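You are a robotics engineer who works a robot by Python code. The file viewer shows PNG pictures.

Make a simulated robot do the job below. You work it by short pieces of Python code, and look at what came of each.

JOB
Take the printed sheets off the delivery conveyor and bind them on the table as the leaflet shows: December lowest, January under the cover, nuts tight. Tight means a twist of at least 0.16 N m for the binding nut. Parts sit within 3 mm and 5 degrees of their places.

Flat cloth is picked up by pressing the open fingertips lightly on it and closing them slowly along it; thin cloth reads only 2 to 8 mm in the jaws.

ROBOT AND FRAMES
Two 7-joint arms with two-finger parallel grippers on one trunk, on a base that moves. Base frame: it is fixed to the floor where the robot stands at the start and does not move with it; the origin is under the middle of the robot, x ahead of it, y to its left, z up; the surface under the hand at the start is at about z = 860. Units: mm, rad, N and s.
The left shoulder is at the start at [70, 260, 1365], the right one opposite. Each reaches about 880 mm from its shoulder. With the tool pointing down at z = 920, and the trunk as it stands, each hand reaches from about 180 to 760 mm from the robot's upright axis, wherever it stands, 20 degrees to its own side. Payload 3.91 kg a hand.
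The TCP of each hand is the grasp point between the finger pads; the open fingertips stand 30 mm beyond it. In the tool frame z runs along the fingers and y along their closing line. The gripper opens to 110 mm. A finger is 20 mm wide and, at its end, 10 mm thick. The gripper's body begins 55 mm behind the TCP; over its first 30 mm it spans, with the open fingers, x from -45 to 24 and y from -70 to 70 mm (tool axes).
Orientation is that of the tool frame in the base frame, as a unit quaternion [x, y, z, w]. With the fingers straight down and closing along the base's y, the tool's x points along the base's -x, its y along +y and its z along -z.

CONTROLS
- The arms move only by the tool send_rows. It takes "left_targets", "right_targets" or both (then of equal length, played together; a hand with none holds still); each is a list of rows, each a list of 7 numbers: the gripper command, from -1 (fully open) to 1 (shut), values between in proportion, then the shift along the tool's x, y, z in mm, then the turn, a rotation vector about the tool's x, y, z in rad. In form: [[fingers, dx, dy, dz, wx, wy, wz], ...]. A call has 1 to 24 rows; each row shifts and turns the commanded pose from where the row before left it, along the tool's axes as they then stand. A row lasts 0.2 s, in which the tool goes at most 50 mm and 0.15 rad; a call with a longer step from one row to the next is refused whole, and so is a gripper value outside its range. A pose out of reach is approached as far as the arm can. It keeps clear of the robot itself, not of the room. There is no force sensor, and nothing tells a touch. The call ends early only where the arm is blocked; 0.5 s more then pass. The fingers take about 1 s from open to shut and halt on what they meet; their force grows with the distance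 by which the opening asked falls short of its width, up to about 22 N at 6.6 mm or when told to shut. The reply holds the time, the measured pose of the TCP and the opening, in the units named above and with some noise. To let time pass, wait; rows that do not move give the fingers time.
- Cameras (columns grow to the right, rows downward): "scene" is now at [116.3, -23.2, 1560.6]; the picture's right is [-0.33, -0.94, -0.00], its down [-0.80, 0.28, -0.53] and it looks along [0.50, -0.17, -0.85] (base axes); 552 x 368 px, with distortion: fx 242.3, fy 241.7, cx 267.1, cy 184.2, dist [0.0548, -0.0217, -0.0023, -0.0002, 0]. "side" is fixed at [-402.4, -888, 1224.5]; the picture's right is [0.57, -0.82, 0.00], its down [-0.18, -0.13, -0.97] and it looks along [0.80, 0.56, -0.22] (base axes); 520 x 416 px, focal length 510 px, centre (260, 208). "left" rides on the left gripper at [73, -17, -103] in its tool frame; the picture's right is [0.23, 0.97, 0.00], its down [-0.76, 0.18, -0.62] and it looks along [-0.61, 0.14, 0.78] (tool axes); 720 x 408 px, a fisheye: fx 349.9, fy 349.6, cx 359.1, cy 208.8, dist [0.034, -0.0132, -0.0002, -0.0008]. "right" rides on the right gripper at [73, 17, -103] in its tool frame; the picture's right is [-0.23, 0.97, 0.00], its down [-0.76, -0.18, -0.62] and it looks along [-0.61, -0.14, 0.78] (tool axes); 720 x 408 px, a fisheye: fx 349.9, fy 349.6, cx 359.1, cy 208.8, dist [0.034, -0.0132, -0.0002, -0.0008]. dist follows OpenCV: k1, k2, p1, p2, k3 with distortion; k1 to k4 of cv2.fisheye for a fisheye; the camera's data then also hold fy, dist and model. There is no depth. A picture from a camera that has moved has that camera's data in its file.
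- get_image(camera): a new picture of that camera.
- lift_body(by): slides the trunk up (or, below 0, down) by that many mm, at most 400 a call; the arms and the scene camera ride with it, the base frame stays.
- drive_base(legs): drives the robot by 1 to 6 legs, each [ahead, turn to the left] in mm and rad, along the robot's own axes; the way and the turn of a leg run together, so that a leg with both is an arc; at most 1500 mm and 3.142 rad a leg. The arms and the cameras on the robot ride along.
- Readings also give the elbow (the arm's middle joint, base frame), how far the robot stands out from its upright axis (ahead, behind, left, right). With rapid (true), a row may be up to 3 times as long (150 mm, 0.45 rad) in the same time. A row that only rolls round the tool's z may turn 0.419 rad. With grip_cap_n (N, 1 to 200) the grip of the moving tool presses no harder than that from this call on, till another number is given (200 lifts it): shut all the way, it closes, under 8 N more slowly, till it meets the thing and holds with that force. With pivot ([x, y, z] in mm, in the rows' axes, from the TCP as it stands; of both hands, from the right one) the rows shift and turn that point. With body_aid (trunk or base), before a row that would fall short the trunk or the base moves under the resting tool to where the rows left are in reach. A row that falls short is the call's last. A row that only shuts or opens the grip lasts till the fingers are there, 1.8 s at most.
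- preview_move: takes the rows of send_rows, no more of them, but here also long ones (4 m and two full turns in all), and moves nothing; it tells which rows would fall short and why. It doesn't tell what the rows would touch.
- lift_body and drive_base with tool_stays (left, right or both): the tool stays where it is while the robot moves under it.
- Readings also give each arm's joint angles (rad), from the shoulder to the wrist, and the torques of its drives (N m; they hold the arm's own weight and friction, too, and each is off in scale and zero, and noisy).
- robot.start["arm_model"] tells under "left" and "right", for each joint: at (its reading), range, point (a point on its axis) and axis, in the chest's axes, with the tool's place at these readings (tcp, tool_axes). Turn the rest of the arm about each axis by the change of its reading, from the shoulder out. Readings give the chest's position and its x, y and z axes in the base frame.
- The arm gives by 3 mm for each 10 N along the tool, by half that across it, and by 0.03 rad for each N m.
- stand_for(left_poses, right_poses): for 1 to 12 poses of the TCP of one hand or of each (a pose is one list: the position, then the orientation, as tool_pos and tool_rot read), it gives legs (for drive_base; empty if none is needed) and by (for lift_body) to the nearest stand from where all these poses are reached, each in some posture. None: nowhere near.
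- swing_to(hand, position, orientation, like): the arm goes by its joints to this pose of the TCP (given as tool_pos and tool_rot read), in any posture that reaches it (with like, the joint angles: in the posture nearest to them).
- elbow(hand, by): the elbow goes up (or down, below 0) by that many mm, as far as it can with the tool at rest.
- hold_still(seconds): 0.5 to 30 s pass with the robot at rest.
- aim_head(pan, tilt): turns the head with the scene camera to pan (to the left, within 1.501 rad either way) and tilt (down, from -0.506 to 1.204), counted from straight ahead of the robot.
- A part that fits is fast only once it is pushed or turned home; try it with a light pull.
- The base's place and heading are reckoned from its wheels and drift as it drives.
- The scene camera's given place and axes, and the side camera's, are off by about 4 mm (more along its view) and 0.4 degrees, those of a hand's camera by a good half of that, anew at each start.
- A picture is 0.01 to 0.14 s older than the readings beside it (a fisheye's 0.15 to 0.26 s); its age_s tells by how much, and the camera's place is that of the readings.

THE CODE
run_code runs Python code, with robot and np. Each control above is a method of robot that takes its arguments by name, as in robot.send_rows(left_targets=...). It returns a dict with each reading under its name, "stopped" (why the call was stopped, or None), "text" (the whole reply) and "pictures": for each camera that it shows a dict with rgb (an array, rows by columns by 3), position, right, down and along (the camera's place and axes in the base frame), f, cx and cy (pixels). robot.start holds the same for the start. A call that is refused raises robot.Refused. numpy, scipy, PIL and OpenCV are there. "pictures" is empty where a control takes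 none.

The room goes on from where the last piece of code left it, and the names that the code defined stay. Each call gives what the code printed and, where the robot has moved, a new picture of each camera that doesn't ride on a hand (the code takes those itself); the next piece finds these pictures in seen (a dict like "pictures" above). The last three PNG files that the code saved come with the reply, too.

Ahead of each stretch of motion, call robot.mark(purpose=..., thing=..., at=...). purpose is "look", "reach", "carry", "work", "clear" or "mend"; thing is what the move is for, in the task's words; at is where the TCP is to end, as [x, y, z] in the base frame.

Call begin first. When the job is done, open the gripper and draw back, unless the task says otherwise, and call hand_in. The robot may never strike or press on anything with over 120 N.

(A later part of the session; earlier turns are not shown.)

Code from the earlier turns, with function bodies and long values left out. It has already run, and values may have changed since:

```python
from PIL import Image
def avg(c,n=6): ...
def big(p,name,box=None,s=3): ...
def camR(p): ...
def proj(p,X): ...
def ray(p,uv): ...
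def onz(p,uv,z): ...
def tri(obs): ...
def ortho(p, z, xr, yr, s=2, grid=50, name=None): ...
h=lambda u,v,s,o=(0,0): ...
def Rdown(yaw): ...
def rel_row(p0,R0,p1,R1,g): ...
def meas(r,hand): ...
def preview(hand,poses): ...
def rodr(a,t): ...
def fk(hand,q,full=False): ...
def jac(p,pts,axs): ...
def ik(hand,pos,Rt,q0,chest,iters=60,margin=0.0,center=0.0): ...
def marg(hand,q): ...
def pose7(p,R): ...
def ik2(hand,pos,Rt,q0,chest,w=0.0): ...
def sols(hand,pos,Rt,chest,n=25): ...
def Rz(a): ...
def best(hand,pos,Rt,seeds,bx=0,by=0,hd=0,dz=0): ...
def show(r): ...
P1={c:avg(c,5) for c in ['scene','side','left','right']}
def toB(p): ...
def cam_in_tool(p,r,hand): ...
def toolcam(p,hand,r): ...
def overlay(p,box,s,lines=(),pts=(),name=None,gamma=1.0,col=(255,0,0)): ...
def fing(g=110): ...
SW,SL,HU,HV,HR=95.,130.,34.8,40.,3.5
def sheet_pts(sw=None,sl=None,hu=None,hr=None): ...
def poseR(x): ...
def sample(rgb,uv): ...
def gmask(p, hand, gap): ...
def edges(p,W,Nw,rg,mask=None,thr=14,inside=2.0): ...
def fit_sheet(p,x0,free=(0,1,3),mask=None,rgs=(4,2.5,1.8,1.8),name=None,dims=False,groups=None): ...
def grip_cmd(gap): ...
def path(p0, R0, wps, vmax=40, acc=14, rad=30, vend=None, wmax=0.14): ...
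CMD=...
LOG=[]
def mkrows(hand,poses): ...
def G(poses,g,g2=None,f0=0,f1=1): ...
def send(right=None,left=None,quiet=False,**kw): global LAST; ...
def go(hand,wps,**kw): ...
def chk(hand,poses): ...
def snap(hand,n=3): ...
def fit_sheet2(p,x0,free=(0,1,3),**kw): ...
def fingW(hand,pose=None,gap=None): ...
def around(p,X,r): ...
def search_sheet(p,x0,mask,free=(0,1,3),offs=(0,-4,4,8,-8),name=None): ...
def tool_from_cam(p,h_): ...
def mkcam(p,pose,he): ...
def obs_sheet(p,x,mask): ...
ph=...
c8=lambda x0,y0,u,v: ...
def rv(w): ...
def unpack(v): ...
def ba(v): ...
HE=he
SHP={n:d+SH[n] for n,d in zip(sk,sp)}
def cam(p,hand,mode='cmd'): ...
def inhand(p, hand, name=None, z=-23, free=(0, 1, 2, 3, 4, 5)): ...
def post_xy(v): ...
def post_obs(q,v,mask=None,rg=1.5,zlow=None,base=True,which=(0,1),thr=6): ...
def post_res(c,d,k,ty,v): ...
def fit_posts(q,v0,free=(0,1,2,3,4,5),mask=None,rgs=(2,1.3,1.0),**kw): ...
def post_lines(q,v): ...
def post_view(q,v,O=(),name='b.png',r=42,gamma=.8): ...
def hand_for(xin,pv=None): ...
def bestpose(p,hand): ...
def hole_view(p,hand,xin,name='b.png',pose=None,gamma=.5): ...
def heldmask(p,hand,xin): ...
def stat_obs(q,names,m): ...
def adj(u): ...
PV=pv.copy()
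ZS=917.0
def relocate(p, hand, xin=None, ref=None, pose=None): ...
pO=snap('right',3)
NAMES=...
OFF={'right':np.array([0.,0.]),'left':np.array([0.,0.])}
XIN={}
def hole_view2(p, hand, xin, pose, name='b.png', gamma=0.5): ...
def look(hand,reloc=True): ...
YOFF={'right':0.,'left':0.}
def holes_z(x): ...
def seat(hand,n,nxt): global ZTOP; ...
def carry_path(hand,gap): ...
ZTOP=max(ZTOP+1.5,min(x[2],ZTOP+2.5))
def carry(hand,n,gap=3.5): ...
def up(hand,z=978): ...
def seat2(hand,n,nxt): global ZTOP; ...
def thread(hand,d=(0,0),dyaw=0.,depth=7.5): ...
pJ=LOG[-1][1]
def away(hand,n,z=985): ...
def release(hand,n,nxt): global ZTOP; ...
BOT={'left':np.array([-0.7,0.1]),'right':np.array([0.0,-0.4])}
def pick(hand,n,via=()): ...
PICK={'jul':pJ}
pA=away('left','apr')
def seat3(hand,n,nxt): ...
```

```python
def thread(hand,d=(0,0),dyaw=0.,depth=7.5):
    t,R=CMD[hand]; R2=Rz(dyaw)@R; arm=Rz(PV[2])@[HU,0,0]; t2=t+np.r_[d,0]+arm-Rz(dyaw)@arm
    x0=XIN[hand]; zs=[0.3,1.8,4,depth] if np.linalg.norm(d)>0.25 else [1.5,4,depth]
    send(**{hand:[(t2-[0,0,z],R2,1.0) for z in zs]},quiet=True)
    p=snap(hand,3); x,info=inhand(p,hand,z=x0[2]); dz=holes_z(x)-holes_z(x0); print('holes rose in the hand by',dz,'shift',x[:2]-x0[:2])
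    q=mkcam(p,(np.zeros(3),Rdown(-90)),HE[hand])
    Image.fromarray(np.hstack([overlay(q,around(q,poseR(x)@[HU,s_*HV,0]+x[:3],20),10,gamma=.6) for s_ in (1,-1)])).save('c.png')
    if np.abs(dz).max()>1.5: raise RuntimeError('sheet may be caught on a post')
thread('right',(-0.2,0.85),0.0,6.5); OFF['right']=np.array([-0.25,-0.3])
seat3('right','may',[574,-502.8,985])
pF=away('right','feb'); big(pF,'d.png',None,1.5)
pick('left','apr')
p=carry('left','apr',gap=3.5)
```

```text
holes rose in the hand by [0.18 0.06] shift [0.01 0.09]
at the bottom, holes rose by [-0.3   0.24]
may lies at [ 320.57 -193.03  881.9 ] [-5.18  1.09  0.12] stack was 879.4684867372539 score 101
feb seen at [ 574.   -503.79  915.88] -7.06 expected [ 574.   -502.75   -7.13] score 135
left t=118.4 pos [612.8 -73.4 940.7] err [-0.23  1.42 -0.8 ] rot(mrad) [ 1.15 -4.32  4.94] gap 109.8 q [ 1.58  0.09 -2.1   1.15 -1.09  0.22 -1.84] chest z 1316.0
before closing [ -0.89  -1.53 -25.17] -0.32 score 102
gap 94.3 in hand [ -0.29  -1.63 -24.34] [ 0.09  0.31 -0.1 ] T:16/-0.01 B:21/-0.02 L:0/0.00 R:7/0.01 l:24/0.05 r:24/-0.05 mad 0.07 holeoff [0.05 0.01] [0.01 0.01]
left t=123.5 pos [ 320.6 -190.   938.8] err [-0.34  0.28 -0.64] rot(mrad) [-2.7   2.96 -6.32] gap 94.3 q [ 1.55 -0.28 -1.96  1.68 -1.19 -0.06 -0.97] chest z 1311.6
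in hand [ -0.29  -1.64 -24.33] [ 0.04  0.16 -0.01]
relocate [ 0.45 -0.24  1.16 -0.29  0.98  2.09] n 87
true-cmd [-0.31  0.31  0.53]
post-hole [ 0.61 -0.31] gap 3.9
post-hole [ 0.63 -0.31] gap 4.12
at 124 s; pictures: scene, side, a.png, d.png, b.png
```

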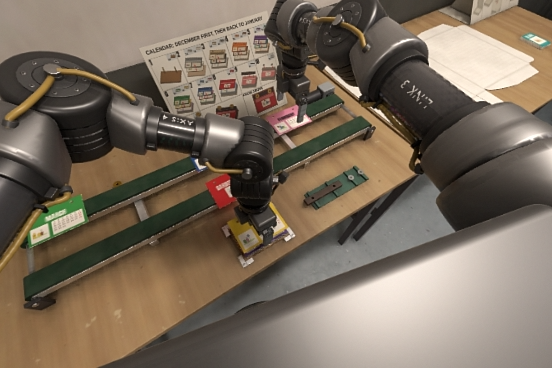

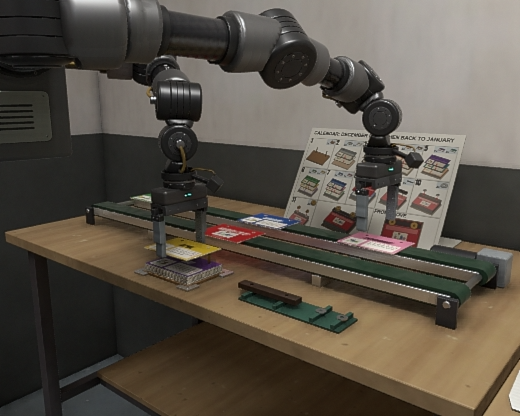

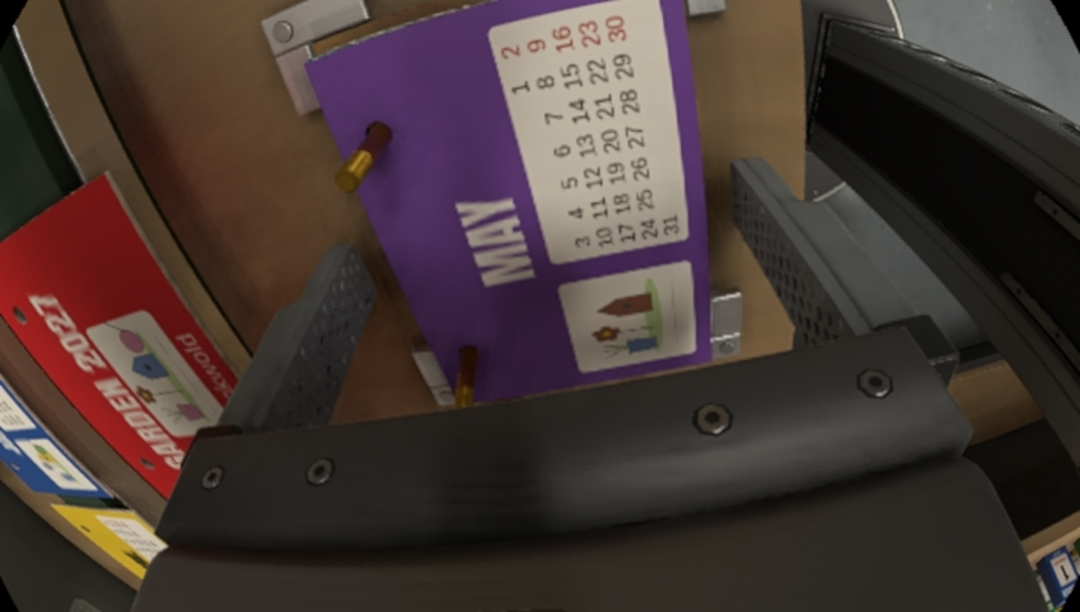

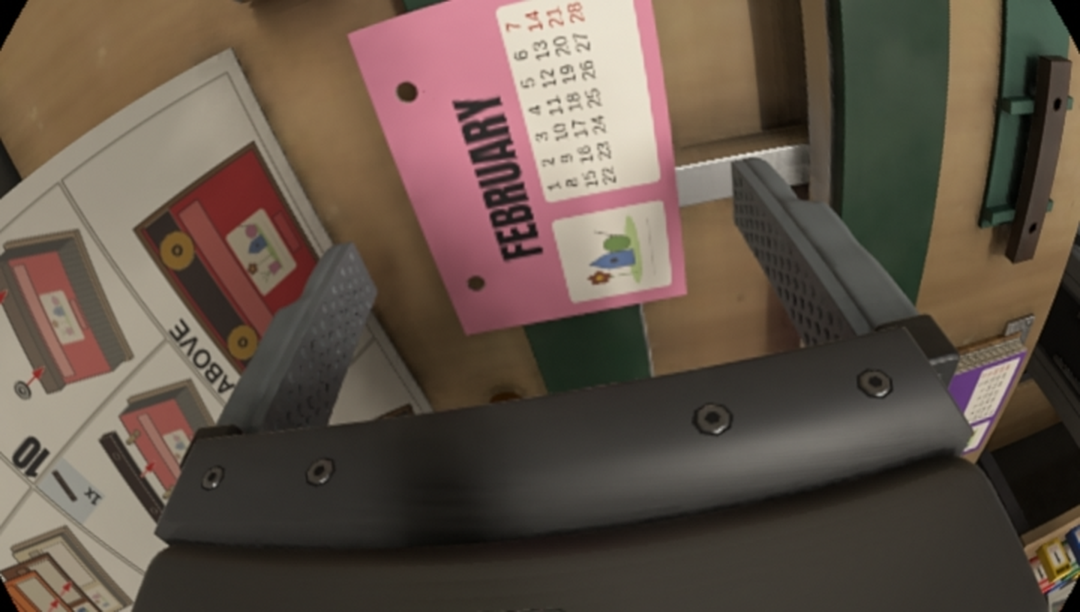

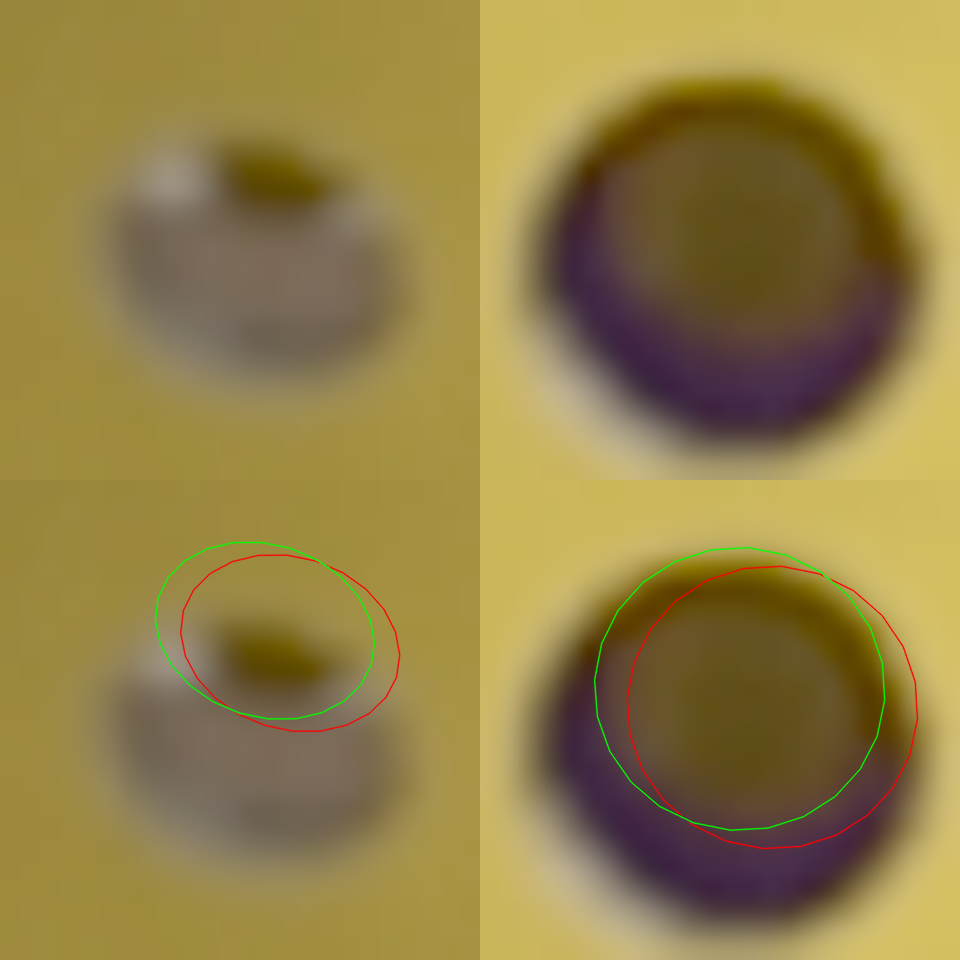

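```python
thread('left',(0.35,-0.25),0.0,7.5)
seat3('left','apr',[321,-190,960])
# March from the picture taken over September
pm=[p for h_,p in LOG if h_=='left' and abs(p['cmd'][0][1]-220.3)<1 and p['cmd'][0][2]>980][0]
q=mkcam(pm,bestpose(pm,'left'),HE['left']); x,sc,info=search_sheet(q,[636,210,ZS,np.radians(-4.5),0,0],gmask(pm,'left',110),offs=(0,-4,4)); print('mar',x[:3],np.degrees(x[3]),sc,info)
SHP['mar']=np.array([x[0],x[1]-3.3,np.degrees(x[3])+0.2])
assert sc>40
pick('left','mar',via=[up('left')])
p=carry('left','mar',gap=3.5)
```

```text
holes rose in the hand by [-0.04  0.11] shift [-0.03  0.03]
at the bottom, holes rose by [-0.04  0.29]
apr lies at [ 320.47 -191.87  883.05] [-5.57  0.13 -0.17] stack was 881.8993516939753 score 94
mar [639.36 213.13 917.  ] -5.050595945188574 95 T:29/-0.10 B:14/-0.10 L:5/0.10 R:0/0.00 l:24/-0.15 r:24/-0.30 mad 0.20 holeoff [0.21 0.2 ] [ 0.06 -0.16]
left t=131.2 pos [638.2 211.1 941. ] err [-1.16  1.27 -0.5 ] rot(mrad) [-2.59  5.77 -1.63] gap 110.1 q [ 1.67  0.74 -2.19  1.51 -1.02  0.11 -2.14] chest z 1314.5
before closing [  0.32  -0.12 -26.55] -0.07 score 73
gap 94.0 in hand [ -0.3    0.8  -24.03] [-0.17  0.07  0.29] T:17/-0.11 B:20/-0.02 L:0/0.00 R:9/0.10 l:24/-0.04 r:24/-0.02 mad 0.11 holeoff [0.24 0.08] [0.3  0.31]
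left t=137.4 pos [ 320.3 -193.3  938.2] err [-0.43 -0.6  -0.79] rot(mrad) [-2.7   2.95  1.85] gap 94.0 q [ 1.52 -0.29 -1.96  1.65 -1.2  -0.07 -0.98] chest z 1320.7
in hand [ -0.21   0.79 -26.94] [-0.13  0.45  0.22]
relocate [ 0.07 -0.13  1.49  0.05  0.54  0.44] n 86
true-cmd [-0.62 -0.65  1.46]
post-hole [1.08 0.35] gap 1.85
post-hole [0.51 0.4 ] gap 1.63
at 137 s; pictures: scene, side, c.png, a.png, b.png
```

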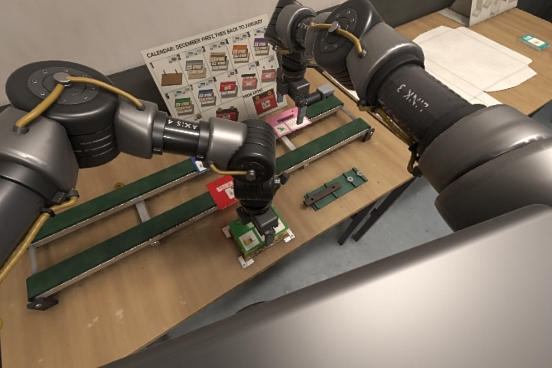

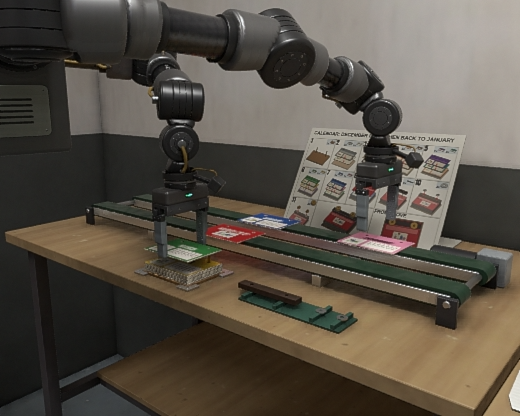

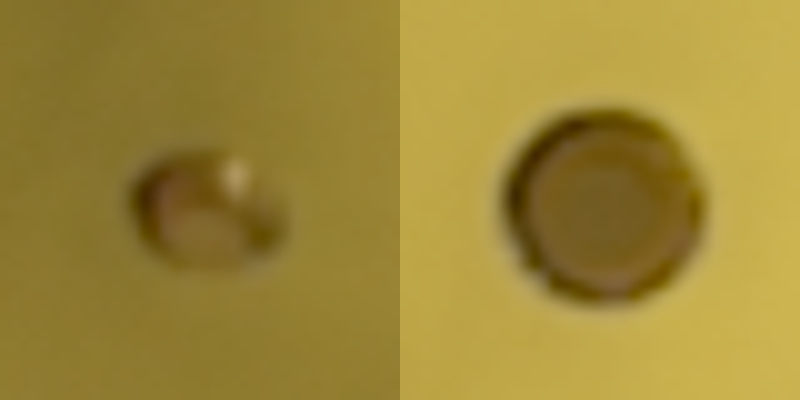

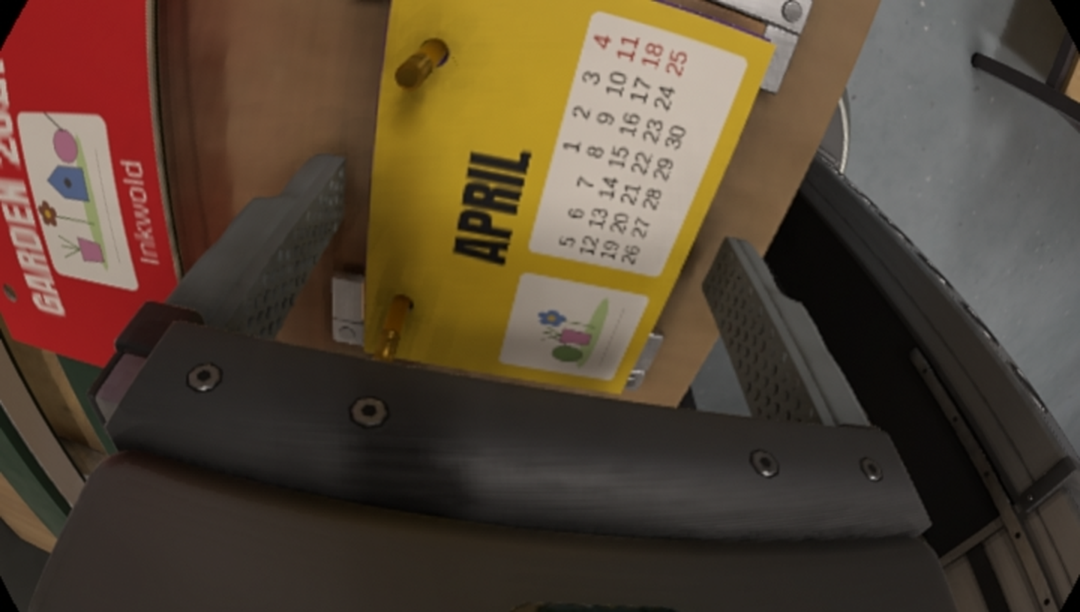

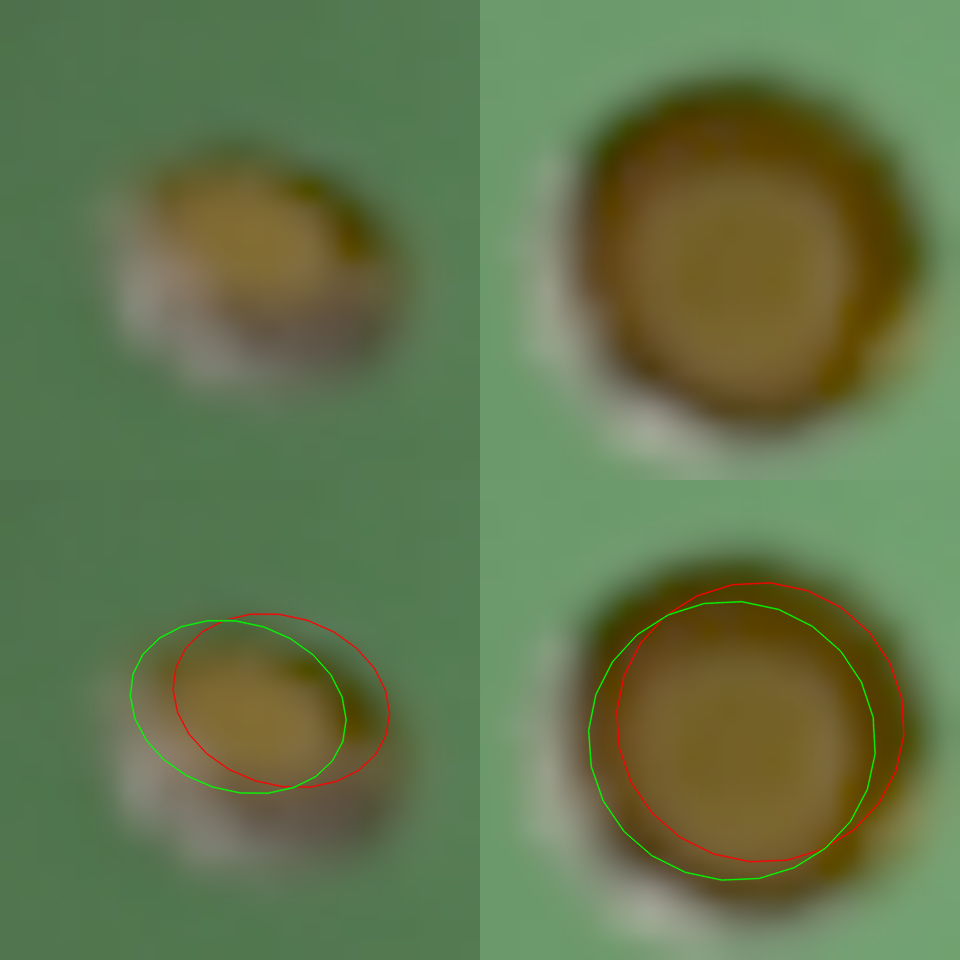

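```python
thread('left',(0.4,0.4),0.0,6)
seat3('left','mar',[690,45,985])
qJ=mkcam(pJ,bestpose(pJ,'left'),HE['left']); qA=mkcam(pA,bestpose(pA,'left'),HE['left']); qF=mkcam(pF,bestpose(pF,'right'),HE['right'])
print(tri([(qJ,h(337,133,1.5)),(qA,h(365,353,1.5))]))
pj=PICK['jun']; qj=mkcam(pj,bestpose(pj,'right'),HE['right'])
pjh=[p for h_,p in LOG if h_=='right' and abs(p['cmd'][0][1]+360.5)<1 and p['cmd'][0][2]>980][0]; qjh=mkcam(pjh,bestpose(pjh,'right'),HE['right'])
print(onz(qF,h(507,398,1.5),870))
Image.fromarray(np.hstack([ortho(qJ,872,(640,740),(0,100),8,grid=10),ortho(qj,872,(610,710),(-400,-300),8,grid=10)])).save('b.png')
big(pjh,'c.png',None,1.5)
```

```text
holes rose in the hand by [0.47 0.62] shift [-0.16  0.01]
at the bottom, holes rose by [1.09 1.3 ]
mar lies at [ 319.79 -191.02  884.94] [-4.86 -0.   -0.01] stack was 883.3993516939753 score 98
(array([696.3 ,  61.56, 873.28]), [array([ 0.5, -0. ]), array([-0.3,  0. ])])
[ 649.19 -355.1   870.  ]
at 141 s; pictures: scene, side, a.png, b.png, c.png
```

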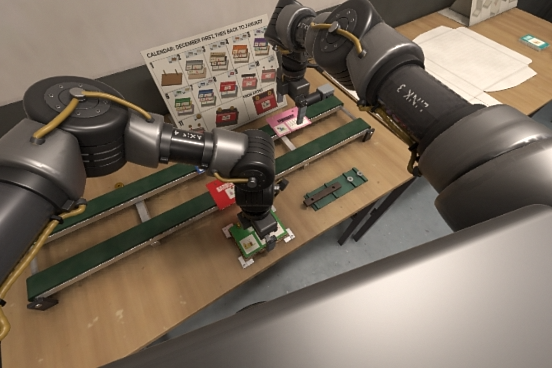

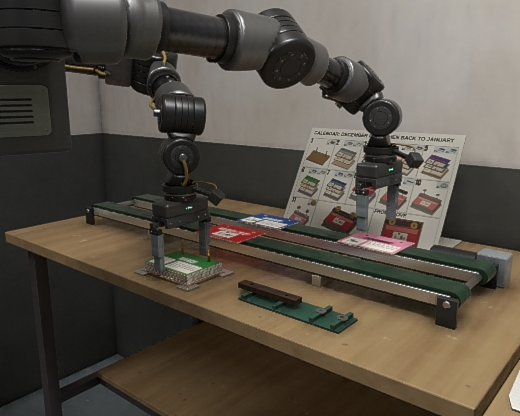

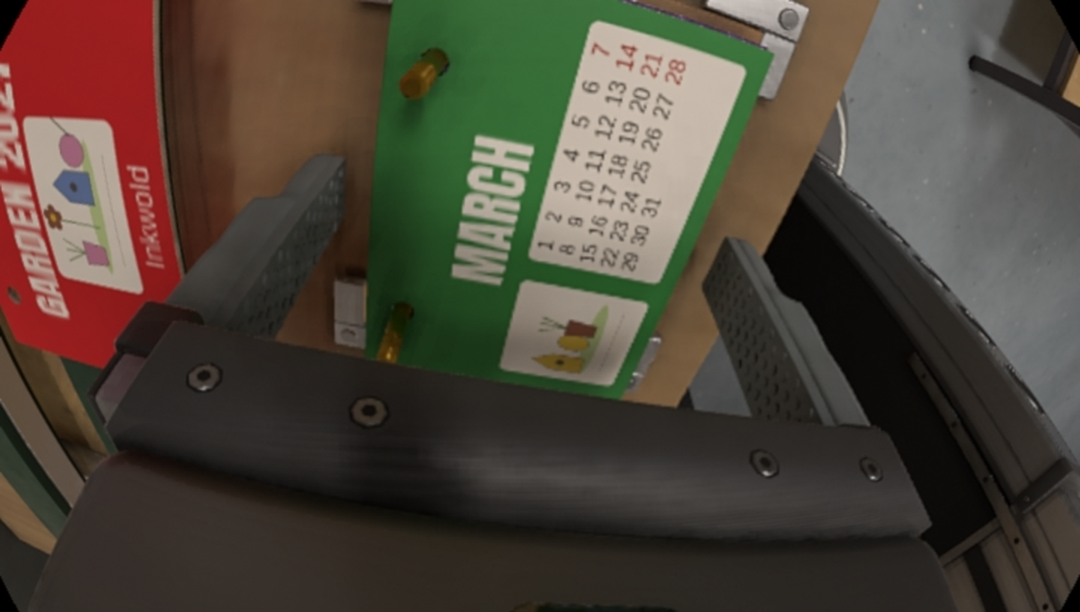

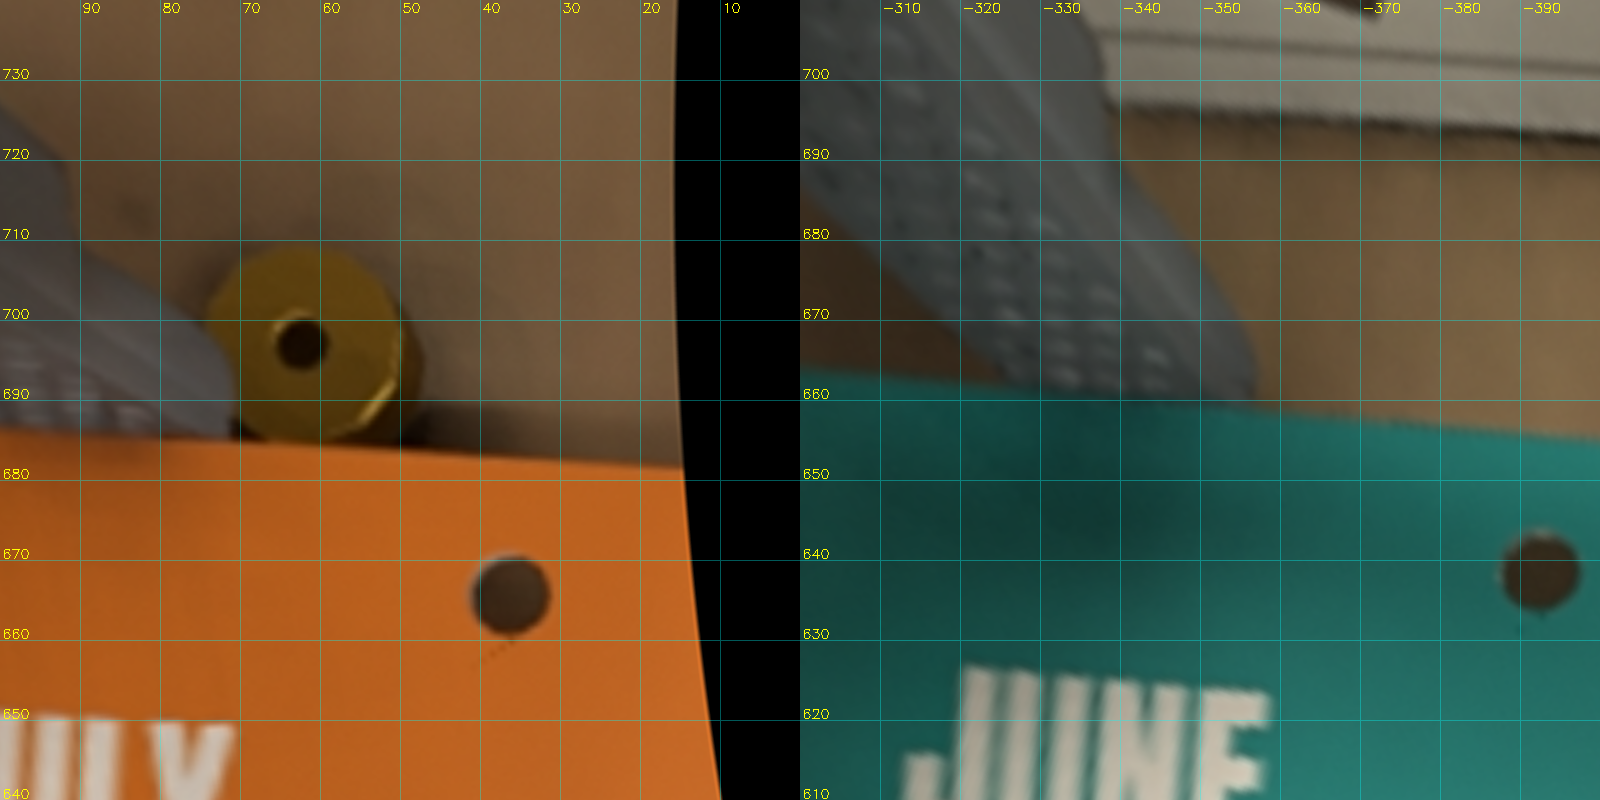

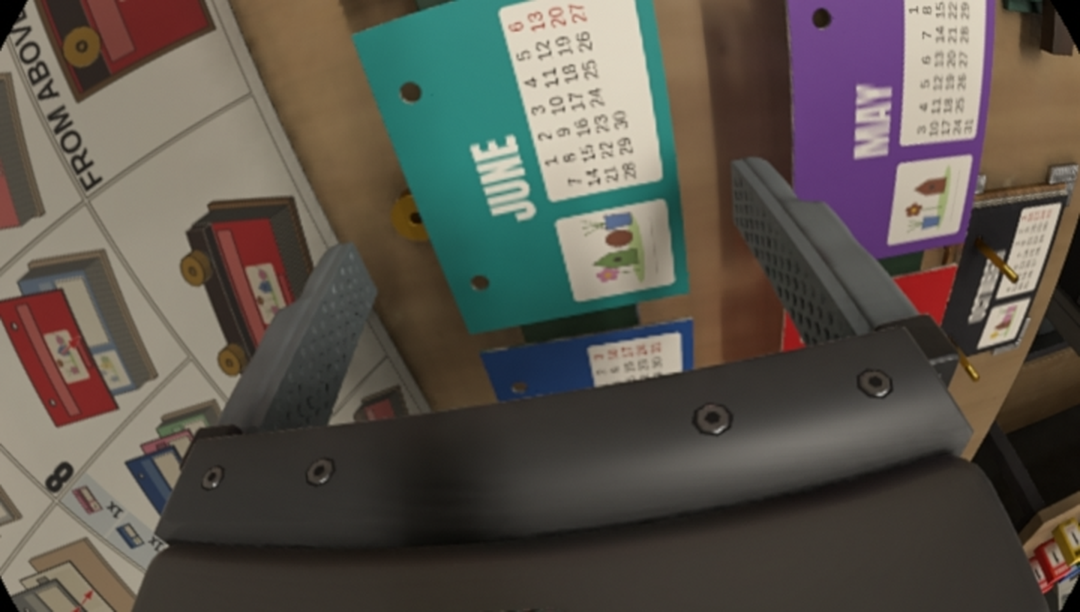

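```python
NUT1=np.array([696.3,61.6]); NUT2=onz(qjh,h(415,217,1.5),873)[:2]; print(NUT2)
t,R=CMD['left']; pl=go('left',[([t[0],t[1],985],R,30),([*NUT1,985],Rdown(-5.5))],vmax=42,acc=12,vend=8); 
o=robot.preview_move(left_targets=mkrows('left',G(pl,-1)[-24:]) if len(pl)<=24 else mkrows('left',G(pl[1::2]+pl[-1:],-1)))['text']; print(len(pl),o); assert 'every row' in o
robot.mark(purpose='clear',thing='March sheet',at=[696.3,61.6,985])
send(left=G(pl+pl[-1:],-1,grip_cmd(50),0.35,0.9))
pN1=snap('left',4); big(pN1,'d.png',None,1.5)
pick('right','feb')
p=carry('right','feb',gap=3.3)
```

```text
[ 656.56 -340.29]
18 every row is in reach
left t=144.8 pos [694.5  62.  985.5] err [-1.8  0.4  0.5] rot(mrad) [ 3.99 -0.19  1.97] gap 50.0 q [ 1.61  0.35 -2.    1.04 -1.22  0.24 -0.63] chest z 1319.3
right t=146.5 pos [ 574.4 -504.   941.9] err [ 0.4  -0.21  0.4 ] rot(mrad) [1.5  1.33 2.81] gap 110.3 q [ 1.47  0.08 -2.56  0.38 -0.93  0.83  0.46] chest z 1319.3
before closing [ -0.61   1.37 -24.63] -0.11 score 112
gap 94.1 in hand [  0.2    1.84 -24.43] [ 0.04  0.84 -0.08] T:21/-0.01 B:17/0.00 L:0/0.00 R:12/0.09 l:24/-0.13 r:24/-0.05 mad 0.09 holeoff [ 0.07 -0.02] [0.01 0.09]
right t=152.1 pos [ 320.9 -194.4  939.7] err [ 0.8  -0.28  0.04] rot(mrad) [ 2.82 -0.13 -1.  ] gap 94.1 q [ 1.53  0.15 -1.99  2.11 -1.22 -0.25  1.71] chest z 1317.0
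in hand [  0.21   1.81 -24.64] [ 0.01  0.74 -0.11]
relocate [-0.56  0.62  0.52 -2.7  -2.52 -0.41] n 115
true-cmd [0.18 0.26 0.79]
post-hole [-0.    0.12] gap 3.99
post-hole [-0.06  0.12] gap 4.16
at 152 s; pictures: scene, side, d.png, b.png
```

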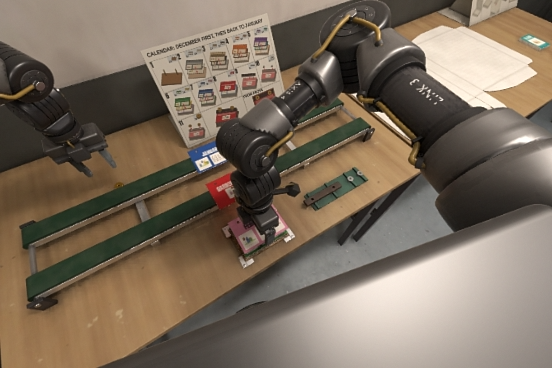

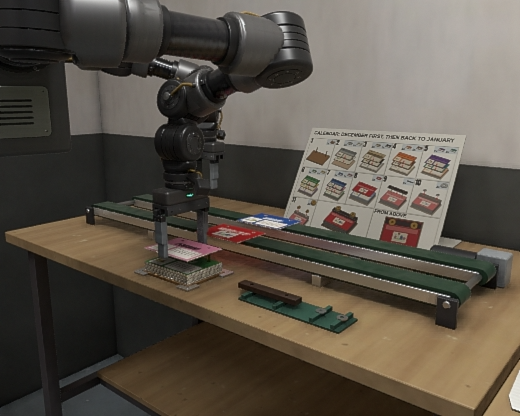

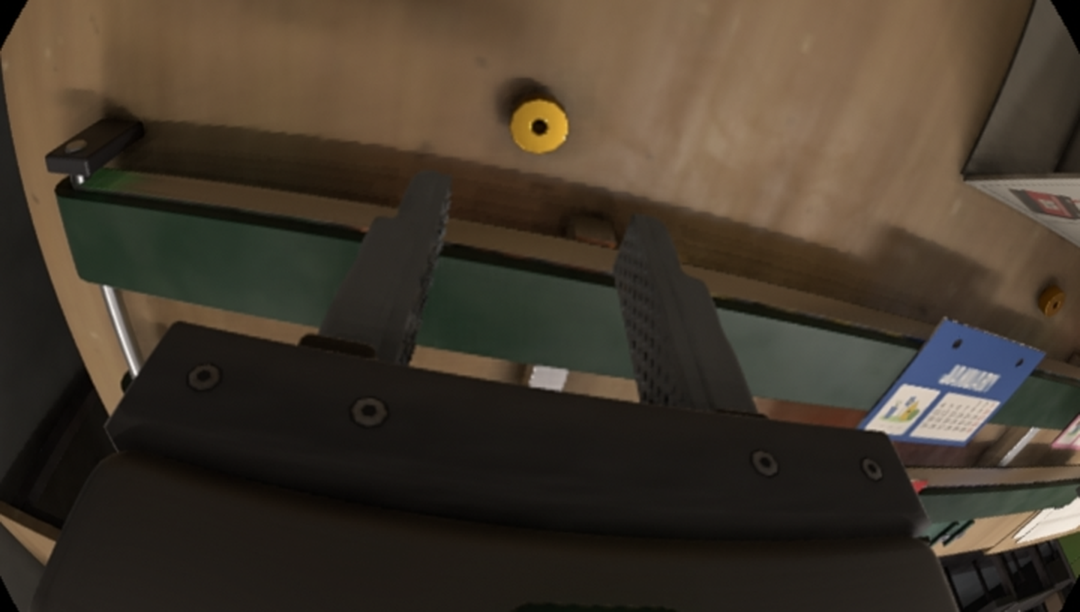

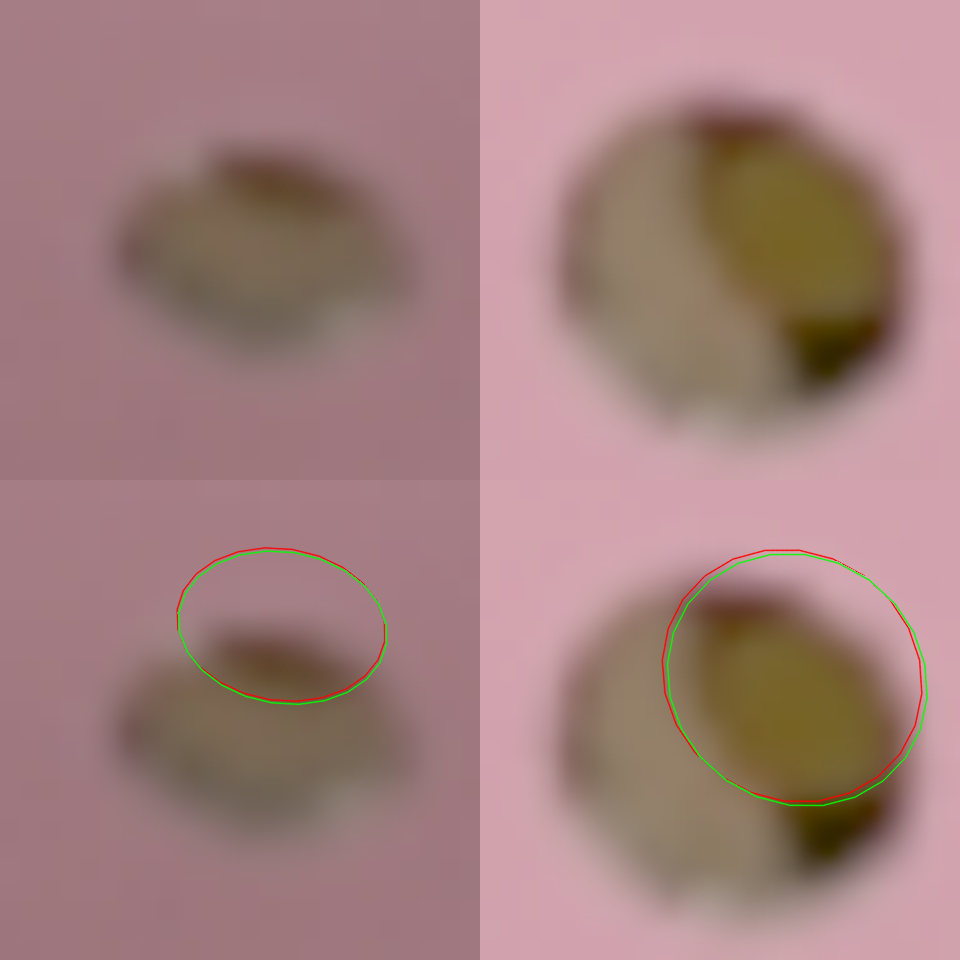

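```python
thread('right',(-0.4,0.1),0.0,7.5); OFF['right']=np.array([-0.35,-0.25])
seat3('right','feb',[320,-192,960])
s=SHP['jan']; R=Rdown(-90+s[2]); chk('right',go('right',[up('right'),([s[0],s[1],978],R,22),([s[0],s[1],941.5],R)]))
```

```text
holes rose in the hand by [0.01 0.15] shift [-0.1   0.05]
at the bottom, holes rose by [ 0.02 -0.05]
feb lies at [ 321.97 -192.9   887.61] [-5.39  0.66  0.05] stack was 884.9436081745799 score 102
right preview: every row is in reach
at 155 s; pictures: scene, side, c.png, a.png
```

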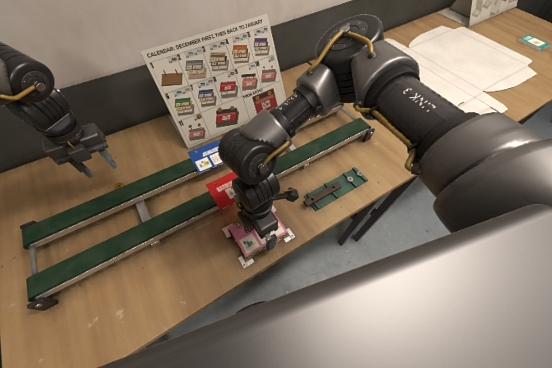

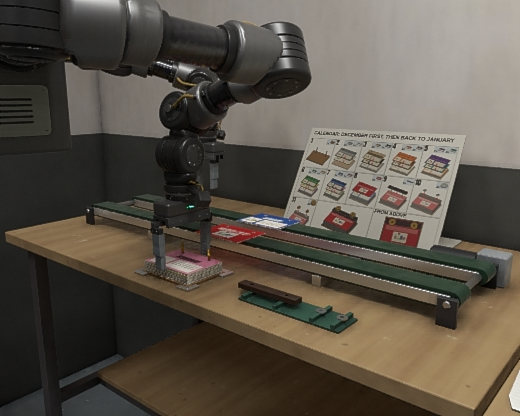

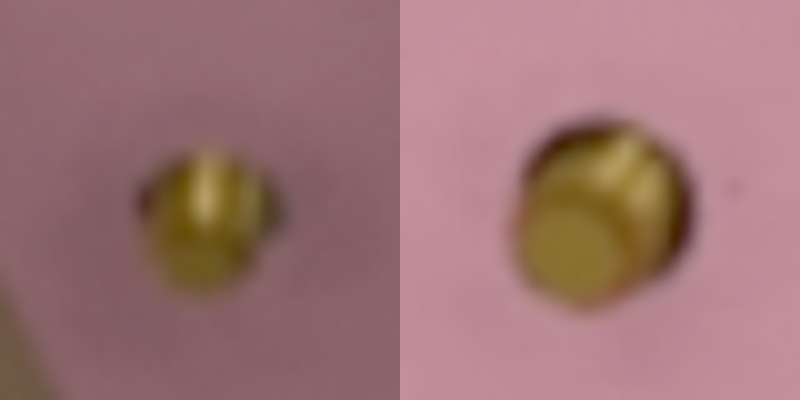

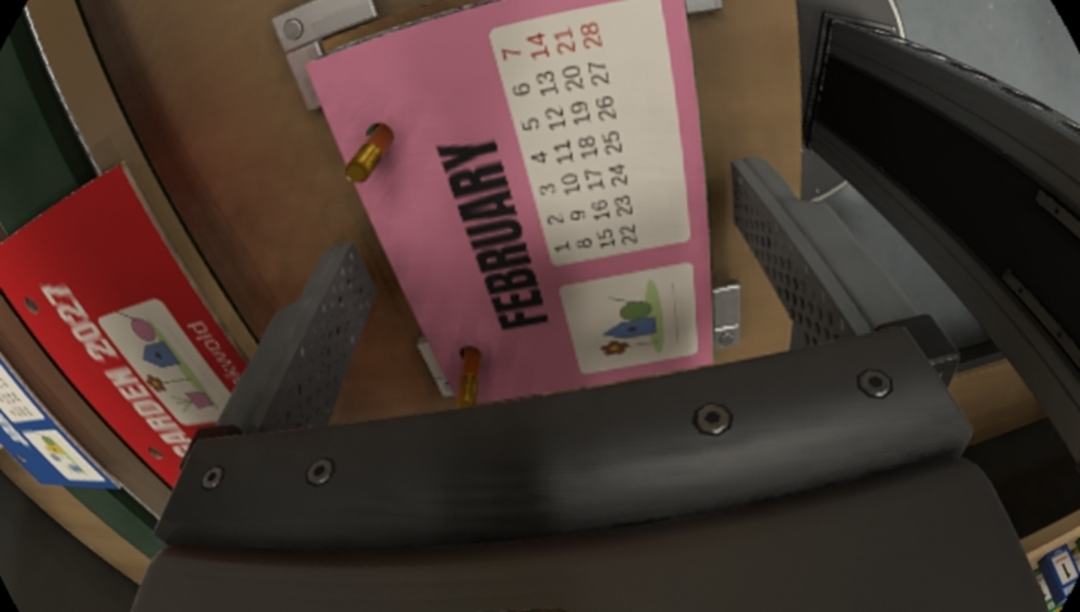

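```python
pick('right','jan',via=[up('right')])
p=carry('right','jan',gap=3.0); pJan=p
```

```text
right t=158.6 pos [ 600.7 -218.6  941.5] err [-0.05 -0.4   0.  ] rot(mrad) [-2.82  0.16  1.93] gap 110.2 q [ 1.5  -0.29 -2.31  0.55 -1.09  0.55  0.8 ] chest z 1318.6
before closing [ -0.97   0.38 -25.74] -0.22 score 99
gap 94.2 in hand [  0.21   0.14 -25.18] [-0.05  0.89  0.24] T:22/-0.01 B:18/0.00 L:0/0.00 R:10/-0.08 l:24/-0.12 r:24/-0.03 mad 0.10 holeoff [ 0.02 -0.03] [0.17 0.1 ]
right t=163.6 pos [ 320.3 -192.3  939.9] err [ 0.15  0.08 -0.23] rot(mrad) [2.96 2.69 3.17] gap 94.2 q [ 1.56  0.14 -2.02  2.11 -1.18 -0.24  1.71] chest z 1316.2
in hand [  0.08   0.22 -25.44] [0.02 0.45 0.2 ]
relocate [-0.44  0.17  2.1  -1.08 -0.8  -1.02] n 117
true-cmd [-0.43  0.09  1.62]
post-hole [ 1.11 -0.08] gap 4.77
post-hole [ 0.76 -0.05] gap 4.31
at 164 s; pictures: scene, side, b.png
```

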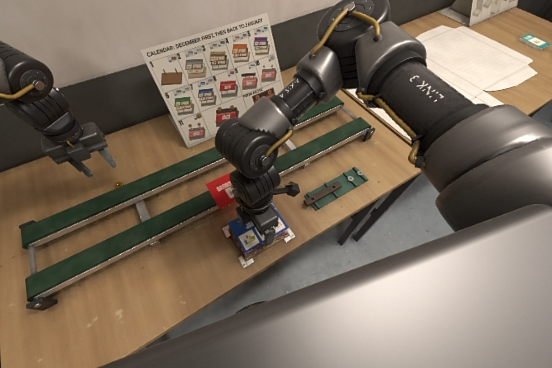

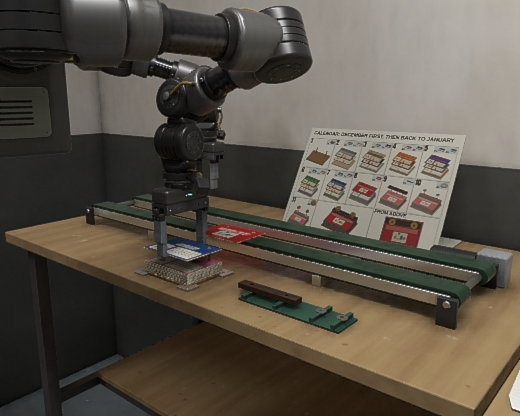

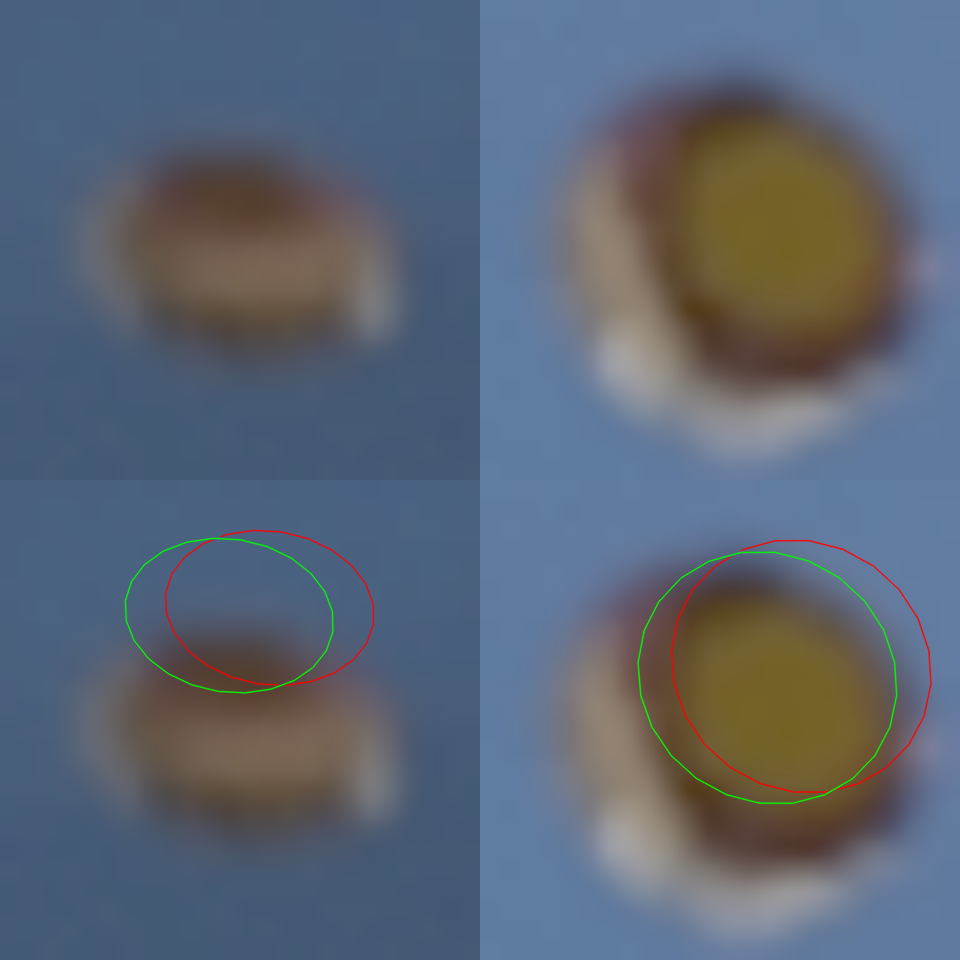

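```python
thread('right',(0.3,0.5),0.0,7.5); OFF['right']=np.array([-0.25,-0.15])
seat3('right','jan',[320,-192,960])
SHP['cov']=np.array([460.5,-204.8,-4.98])
pick('right','cov',via=[up('right')])
pr=carry_path('right',3.3); robot.mark(purpose='carry',thing='cover',at=[float(pr[-1][0][0]),float(pr[-1][0][1]),float(ZTOP+31.8)])
send(right=G(pr+pr[-1:],1.0)); pCov=look('right',reloc=False)
```

```text
holes rose in the hand by [-0.08 -0.36] shift [0.22 0.04]
at the bottom, holes rose by [-0.37 -0.37]
jan lies at [ 322.36 -192.31  890.11] [-5.26  1.22  0.23] stack was 887.4436081745799 score 101
right t=169.4 pos [ 461.6 -204.7  940.6] err [ 1.1  0.1 -0.9] rot(mrad) [-1.35  1.47 -2.2 ] gap 109.8 q [ 1.55  0.07 -2.01  1.54 -1.13 -0.    1.25] chest z 1327.1
before closing [ -0.6   -0.03 -23.8 ] 0.03 score 109
gap 94.1 in hand [  0.32   0.19 -22.63] [-0.01  1.05  0.16] T:20/-0.01 B:16/0.00 L:0/0.00 R:10/-0.09 l:24/-0.12 r:24/-0.11 mad 0.11 holeoff [0.04 0.06] [0.12 0.07]
right t=174.0 pos [ 321.1 -192.3  938. ] err [0.97 0.02 0.02] rot(mrad) [-1.35  1.48  3.81] gap 94.1 q [ 1.51  0.14 -2.    2.09 -1.22 -0.26  1.7 ] chest z 1322.5
in hand [  0.08   0.15 -22.81] [0.04 0.19 0.19]
true-cmd [ 0.86 -0.21  0.44]
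post-hole [-0.1   0.24] gap 4.15
post-hole [-0.63  0.29] gap 4.03
at 174 s; pictures: scene, side, c.png, a.png, b.png
```

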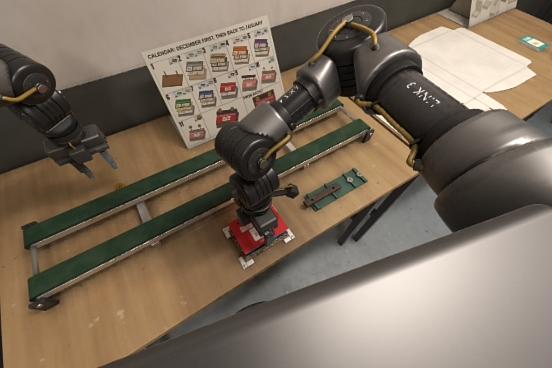

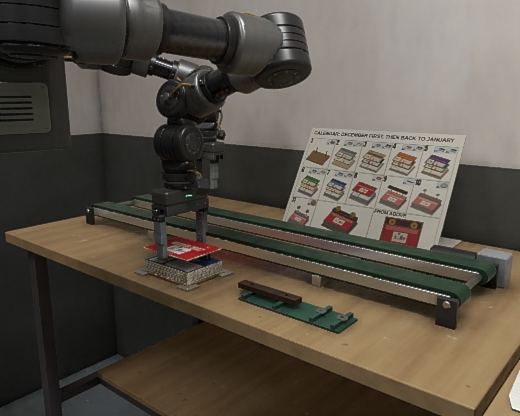

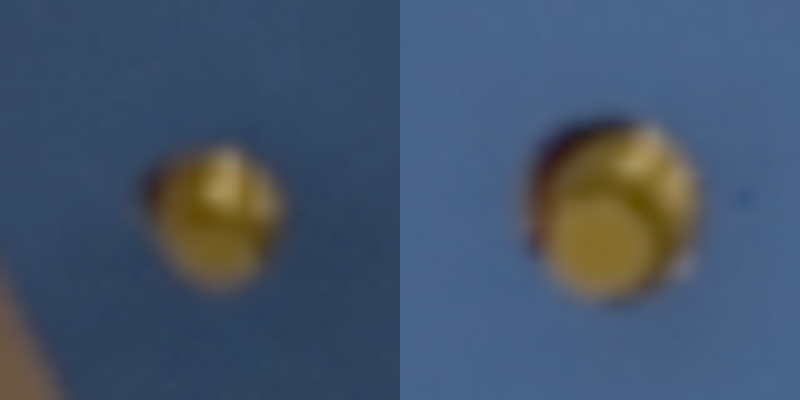

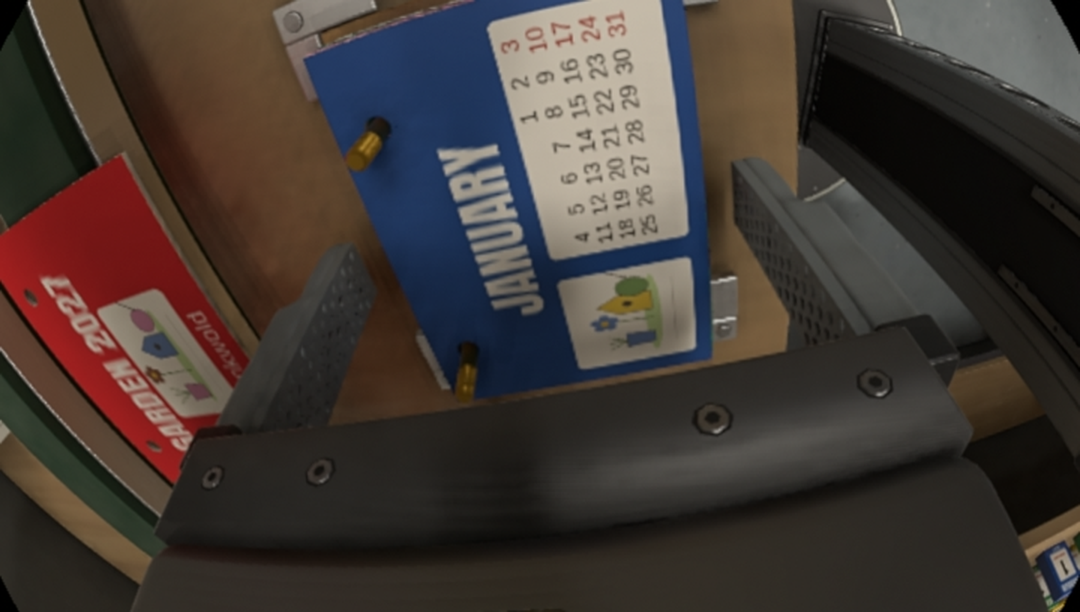

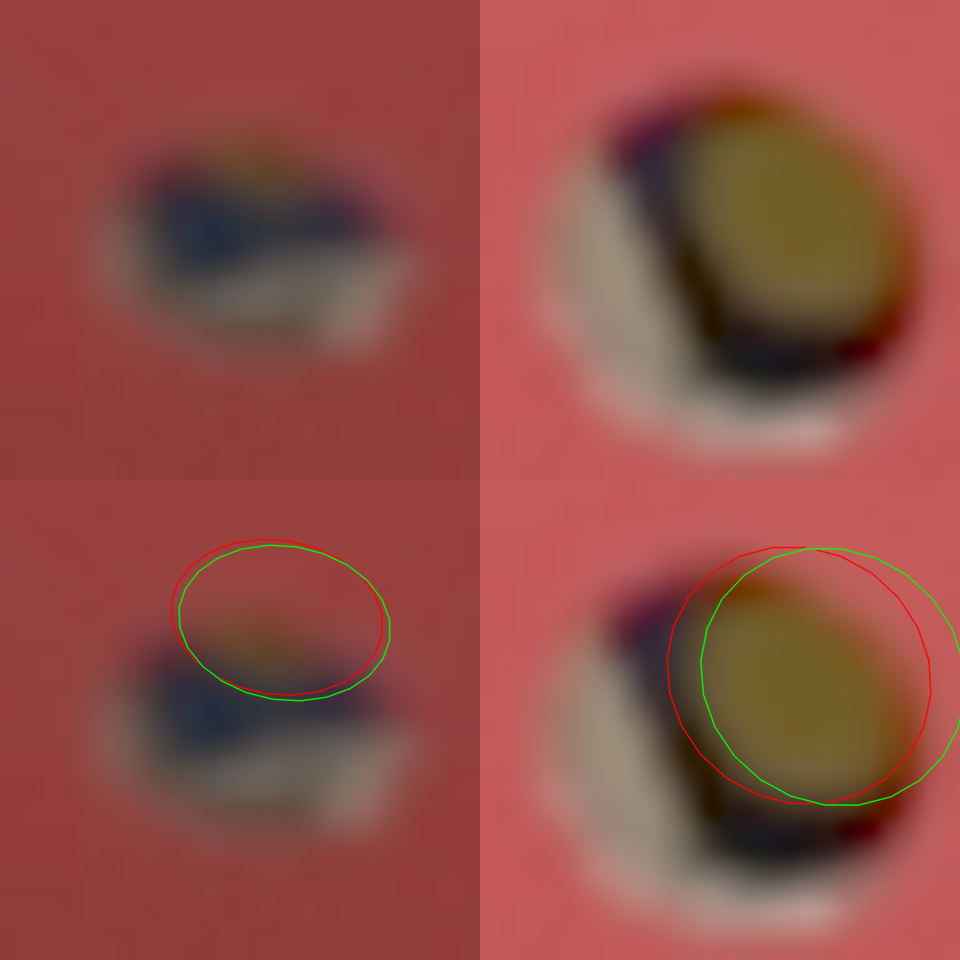

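```python
thread('right',(-0.1,0.2),0.0,7.5)
seat3('right','cov',[320,-192,960]); pTop=LOG[-1][1]
qR3=mkcam(LOG[0][1],bestpose(LOG[0][1],'right'),HE['right']); qR1=mkcam(P1['right'],tool_from_cam(P1['right'],'right'),HE['right']); qR2=mkcam(ph,tool_from_cam(ph,'right'),HE['right'])
qO=mkcam(pO,bestpose(pO,'right'),HE['right']); pm_=PICK['may']; qM=mkcam(pm_,bestpose(pm_,'right'),HE['right'])
print('bar right hole',tri([(qR1,h(1008,62,2)),(qR2,h(1051,115,2)),(qR3,h(1221,239,2)),(qF,h(1057,104,1.5))]))
print('bar left hole',tri([(qR1,h(1160,13,2)),(qF,h(1032,228,1.5))]))
print('washer right',tri([(qR1,h(774,148,2)),(qO,h(1127,247,2))]))
Image.fromarray(np.vstack([ortho(q,882,(255,335),(-590,-330),6,grid=10) for q in (qR1,qR3,qM)])).save('b.png')
```

```text
holes rose in the hand by [0.19 0.24] shift [-0.13 -0.05]
at the bottom, holes rose by [-0.17 -0.21]
cov lies at [ 321.83 -192.05  891.13] [-5.16  1.02 -0.  ] stack was 889.9436081745799 score 101
bar right hole (array([ 297.5 , -456.49,  882.89]), [array([0.2, 0.1]), array([ 0.2, -1.2]), array([-0.4, -0.9]), array([0.1, 1.7])])
bar left hole (array([ 304.54, -377.48,  882.27]), [array([-0.6, -0. ]), array([0. , 0.7])])
washer right (array([ 287.11, -566.98,  873.57]), [array([-0.9, -0.2]), array([-0.6,  1. ])])
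at 177 s; pictures: scene, side, c.png, a.png, b.png
```

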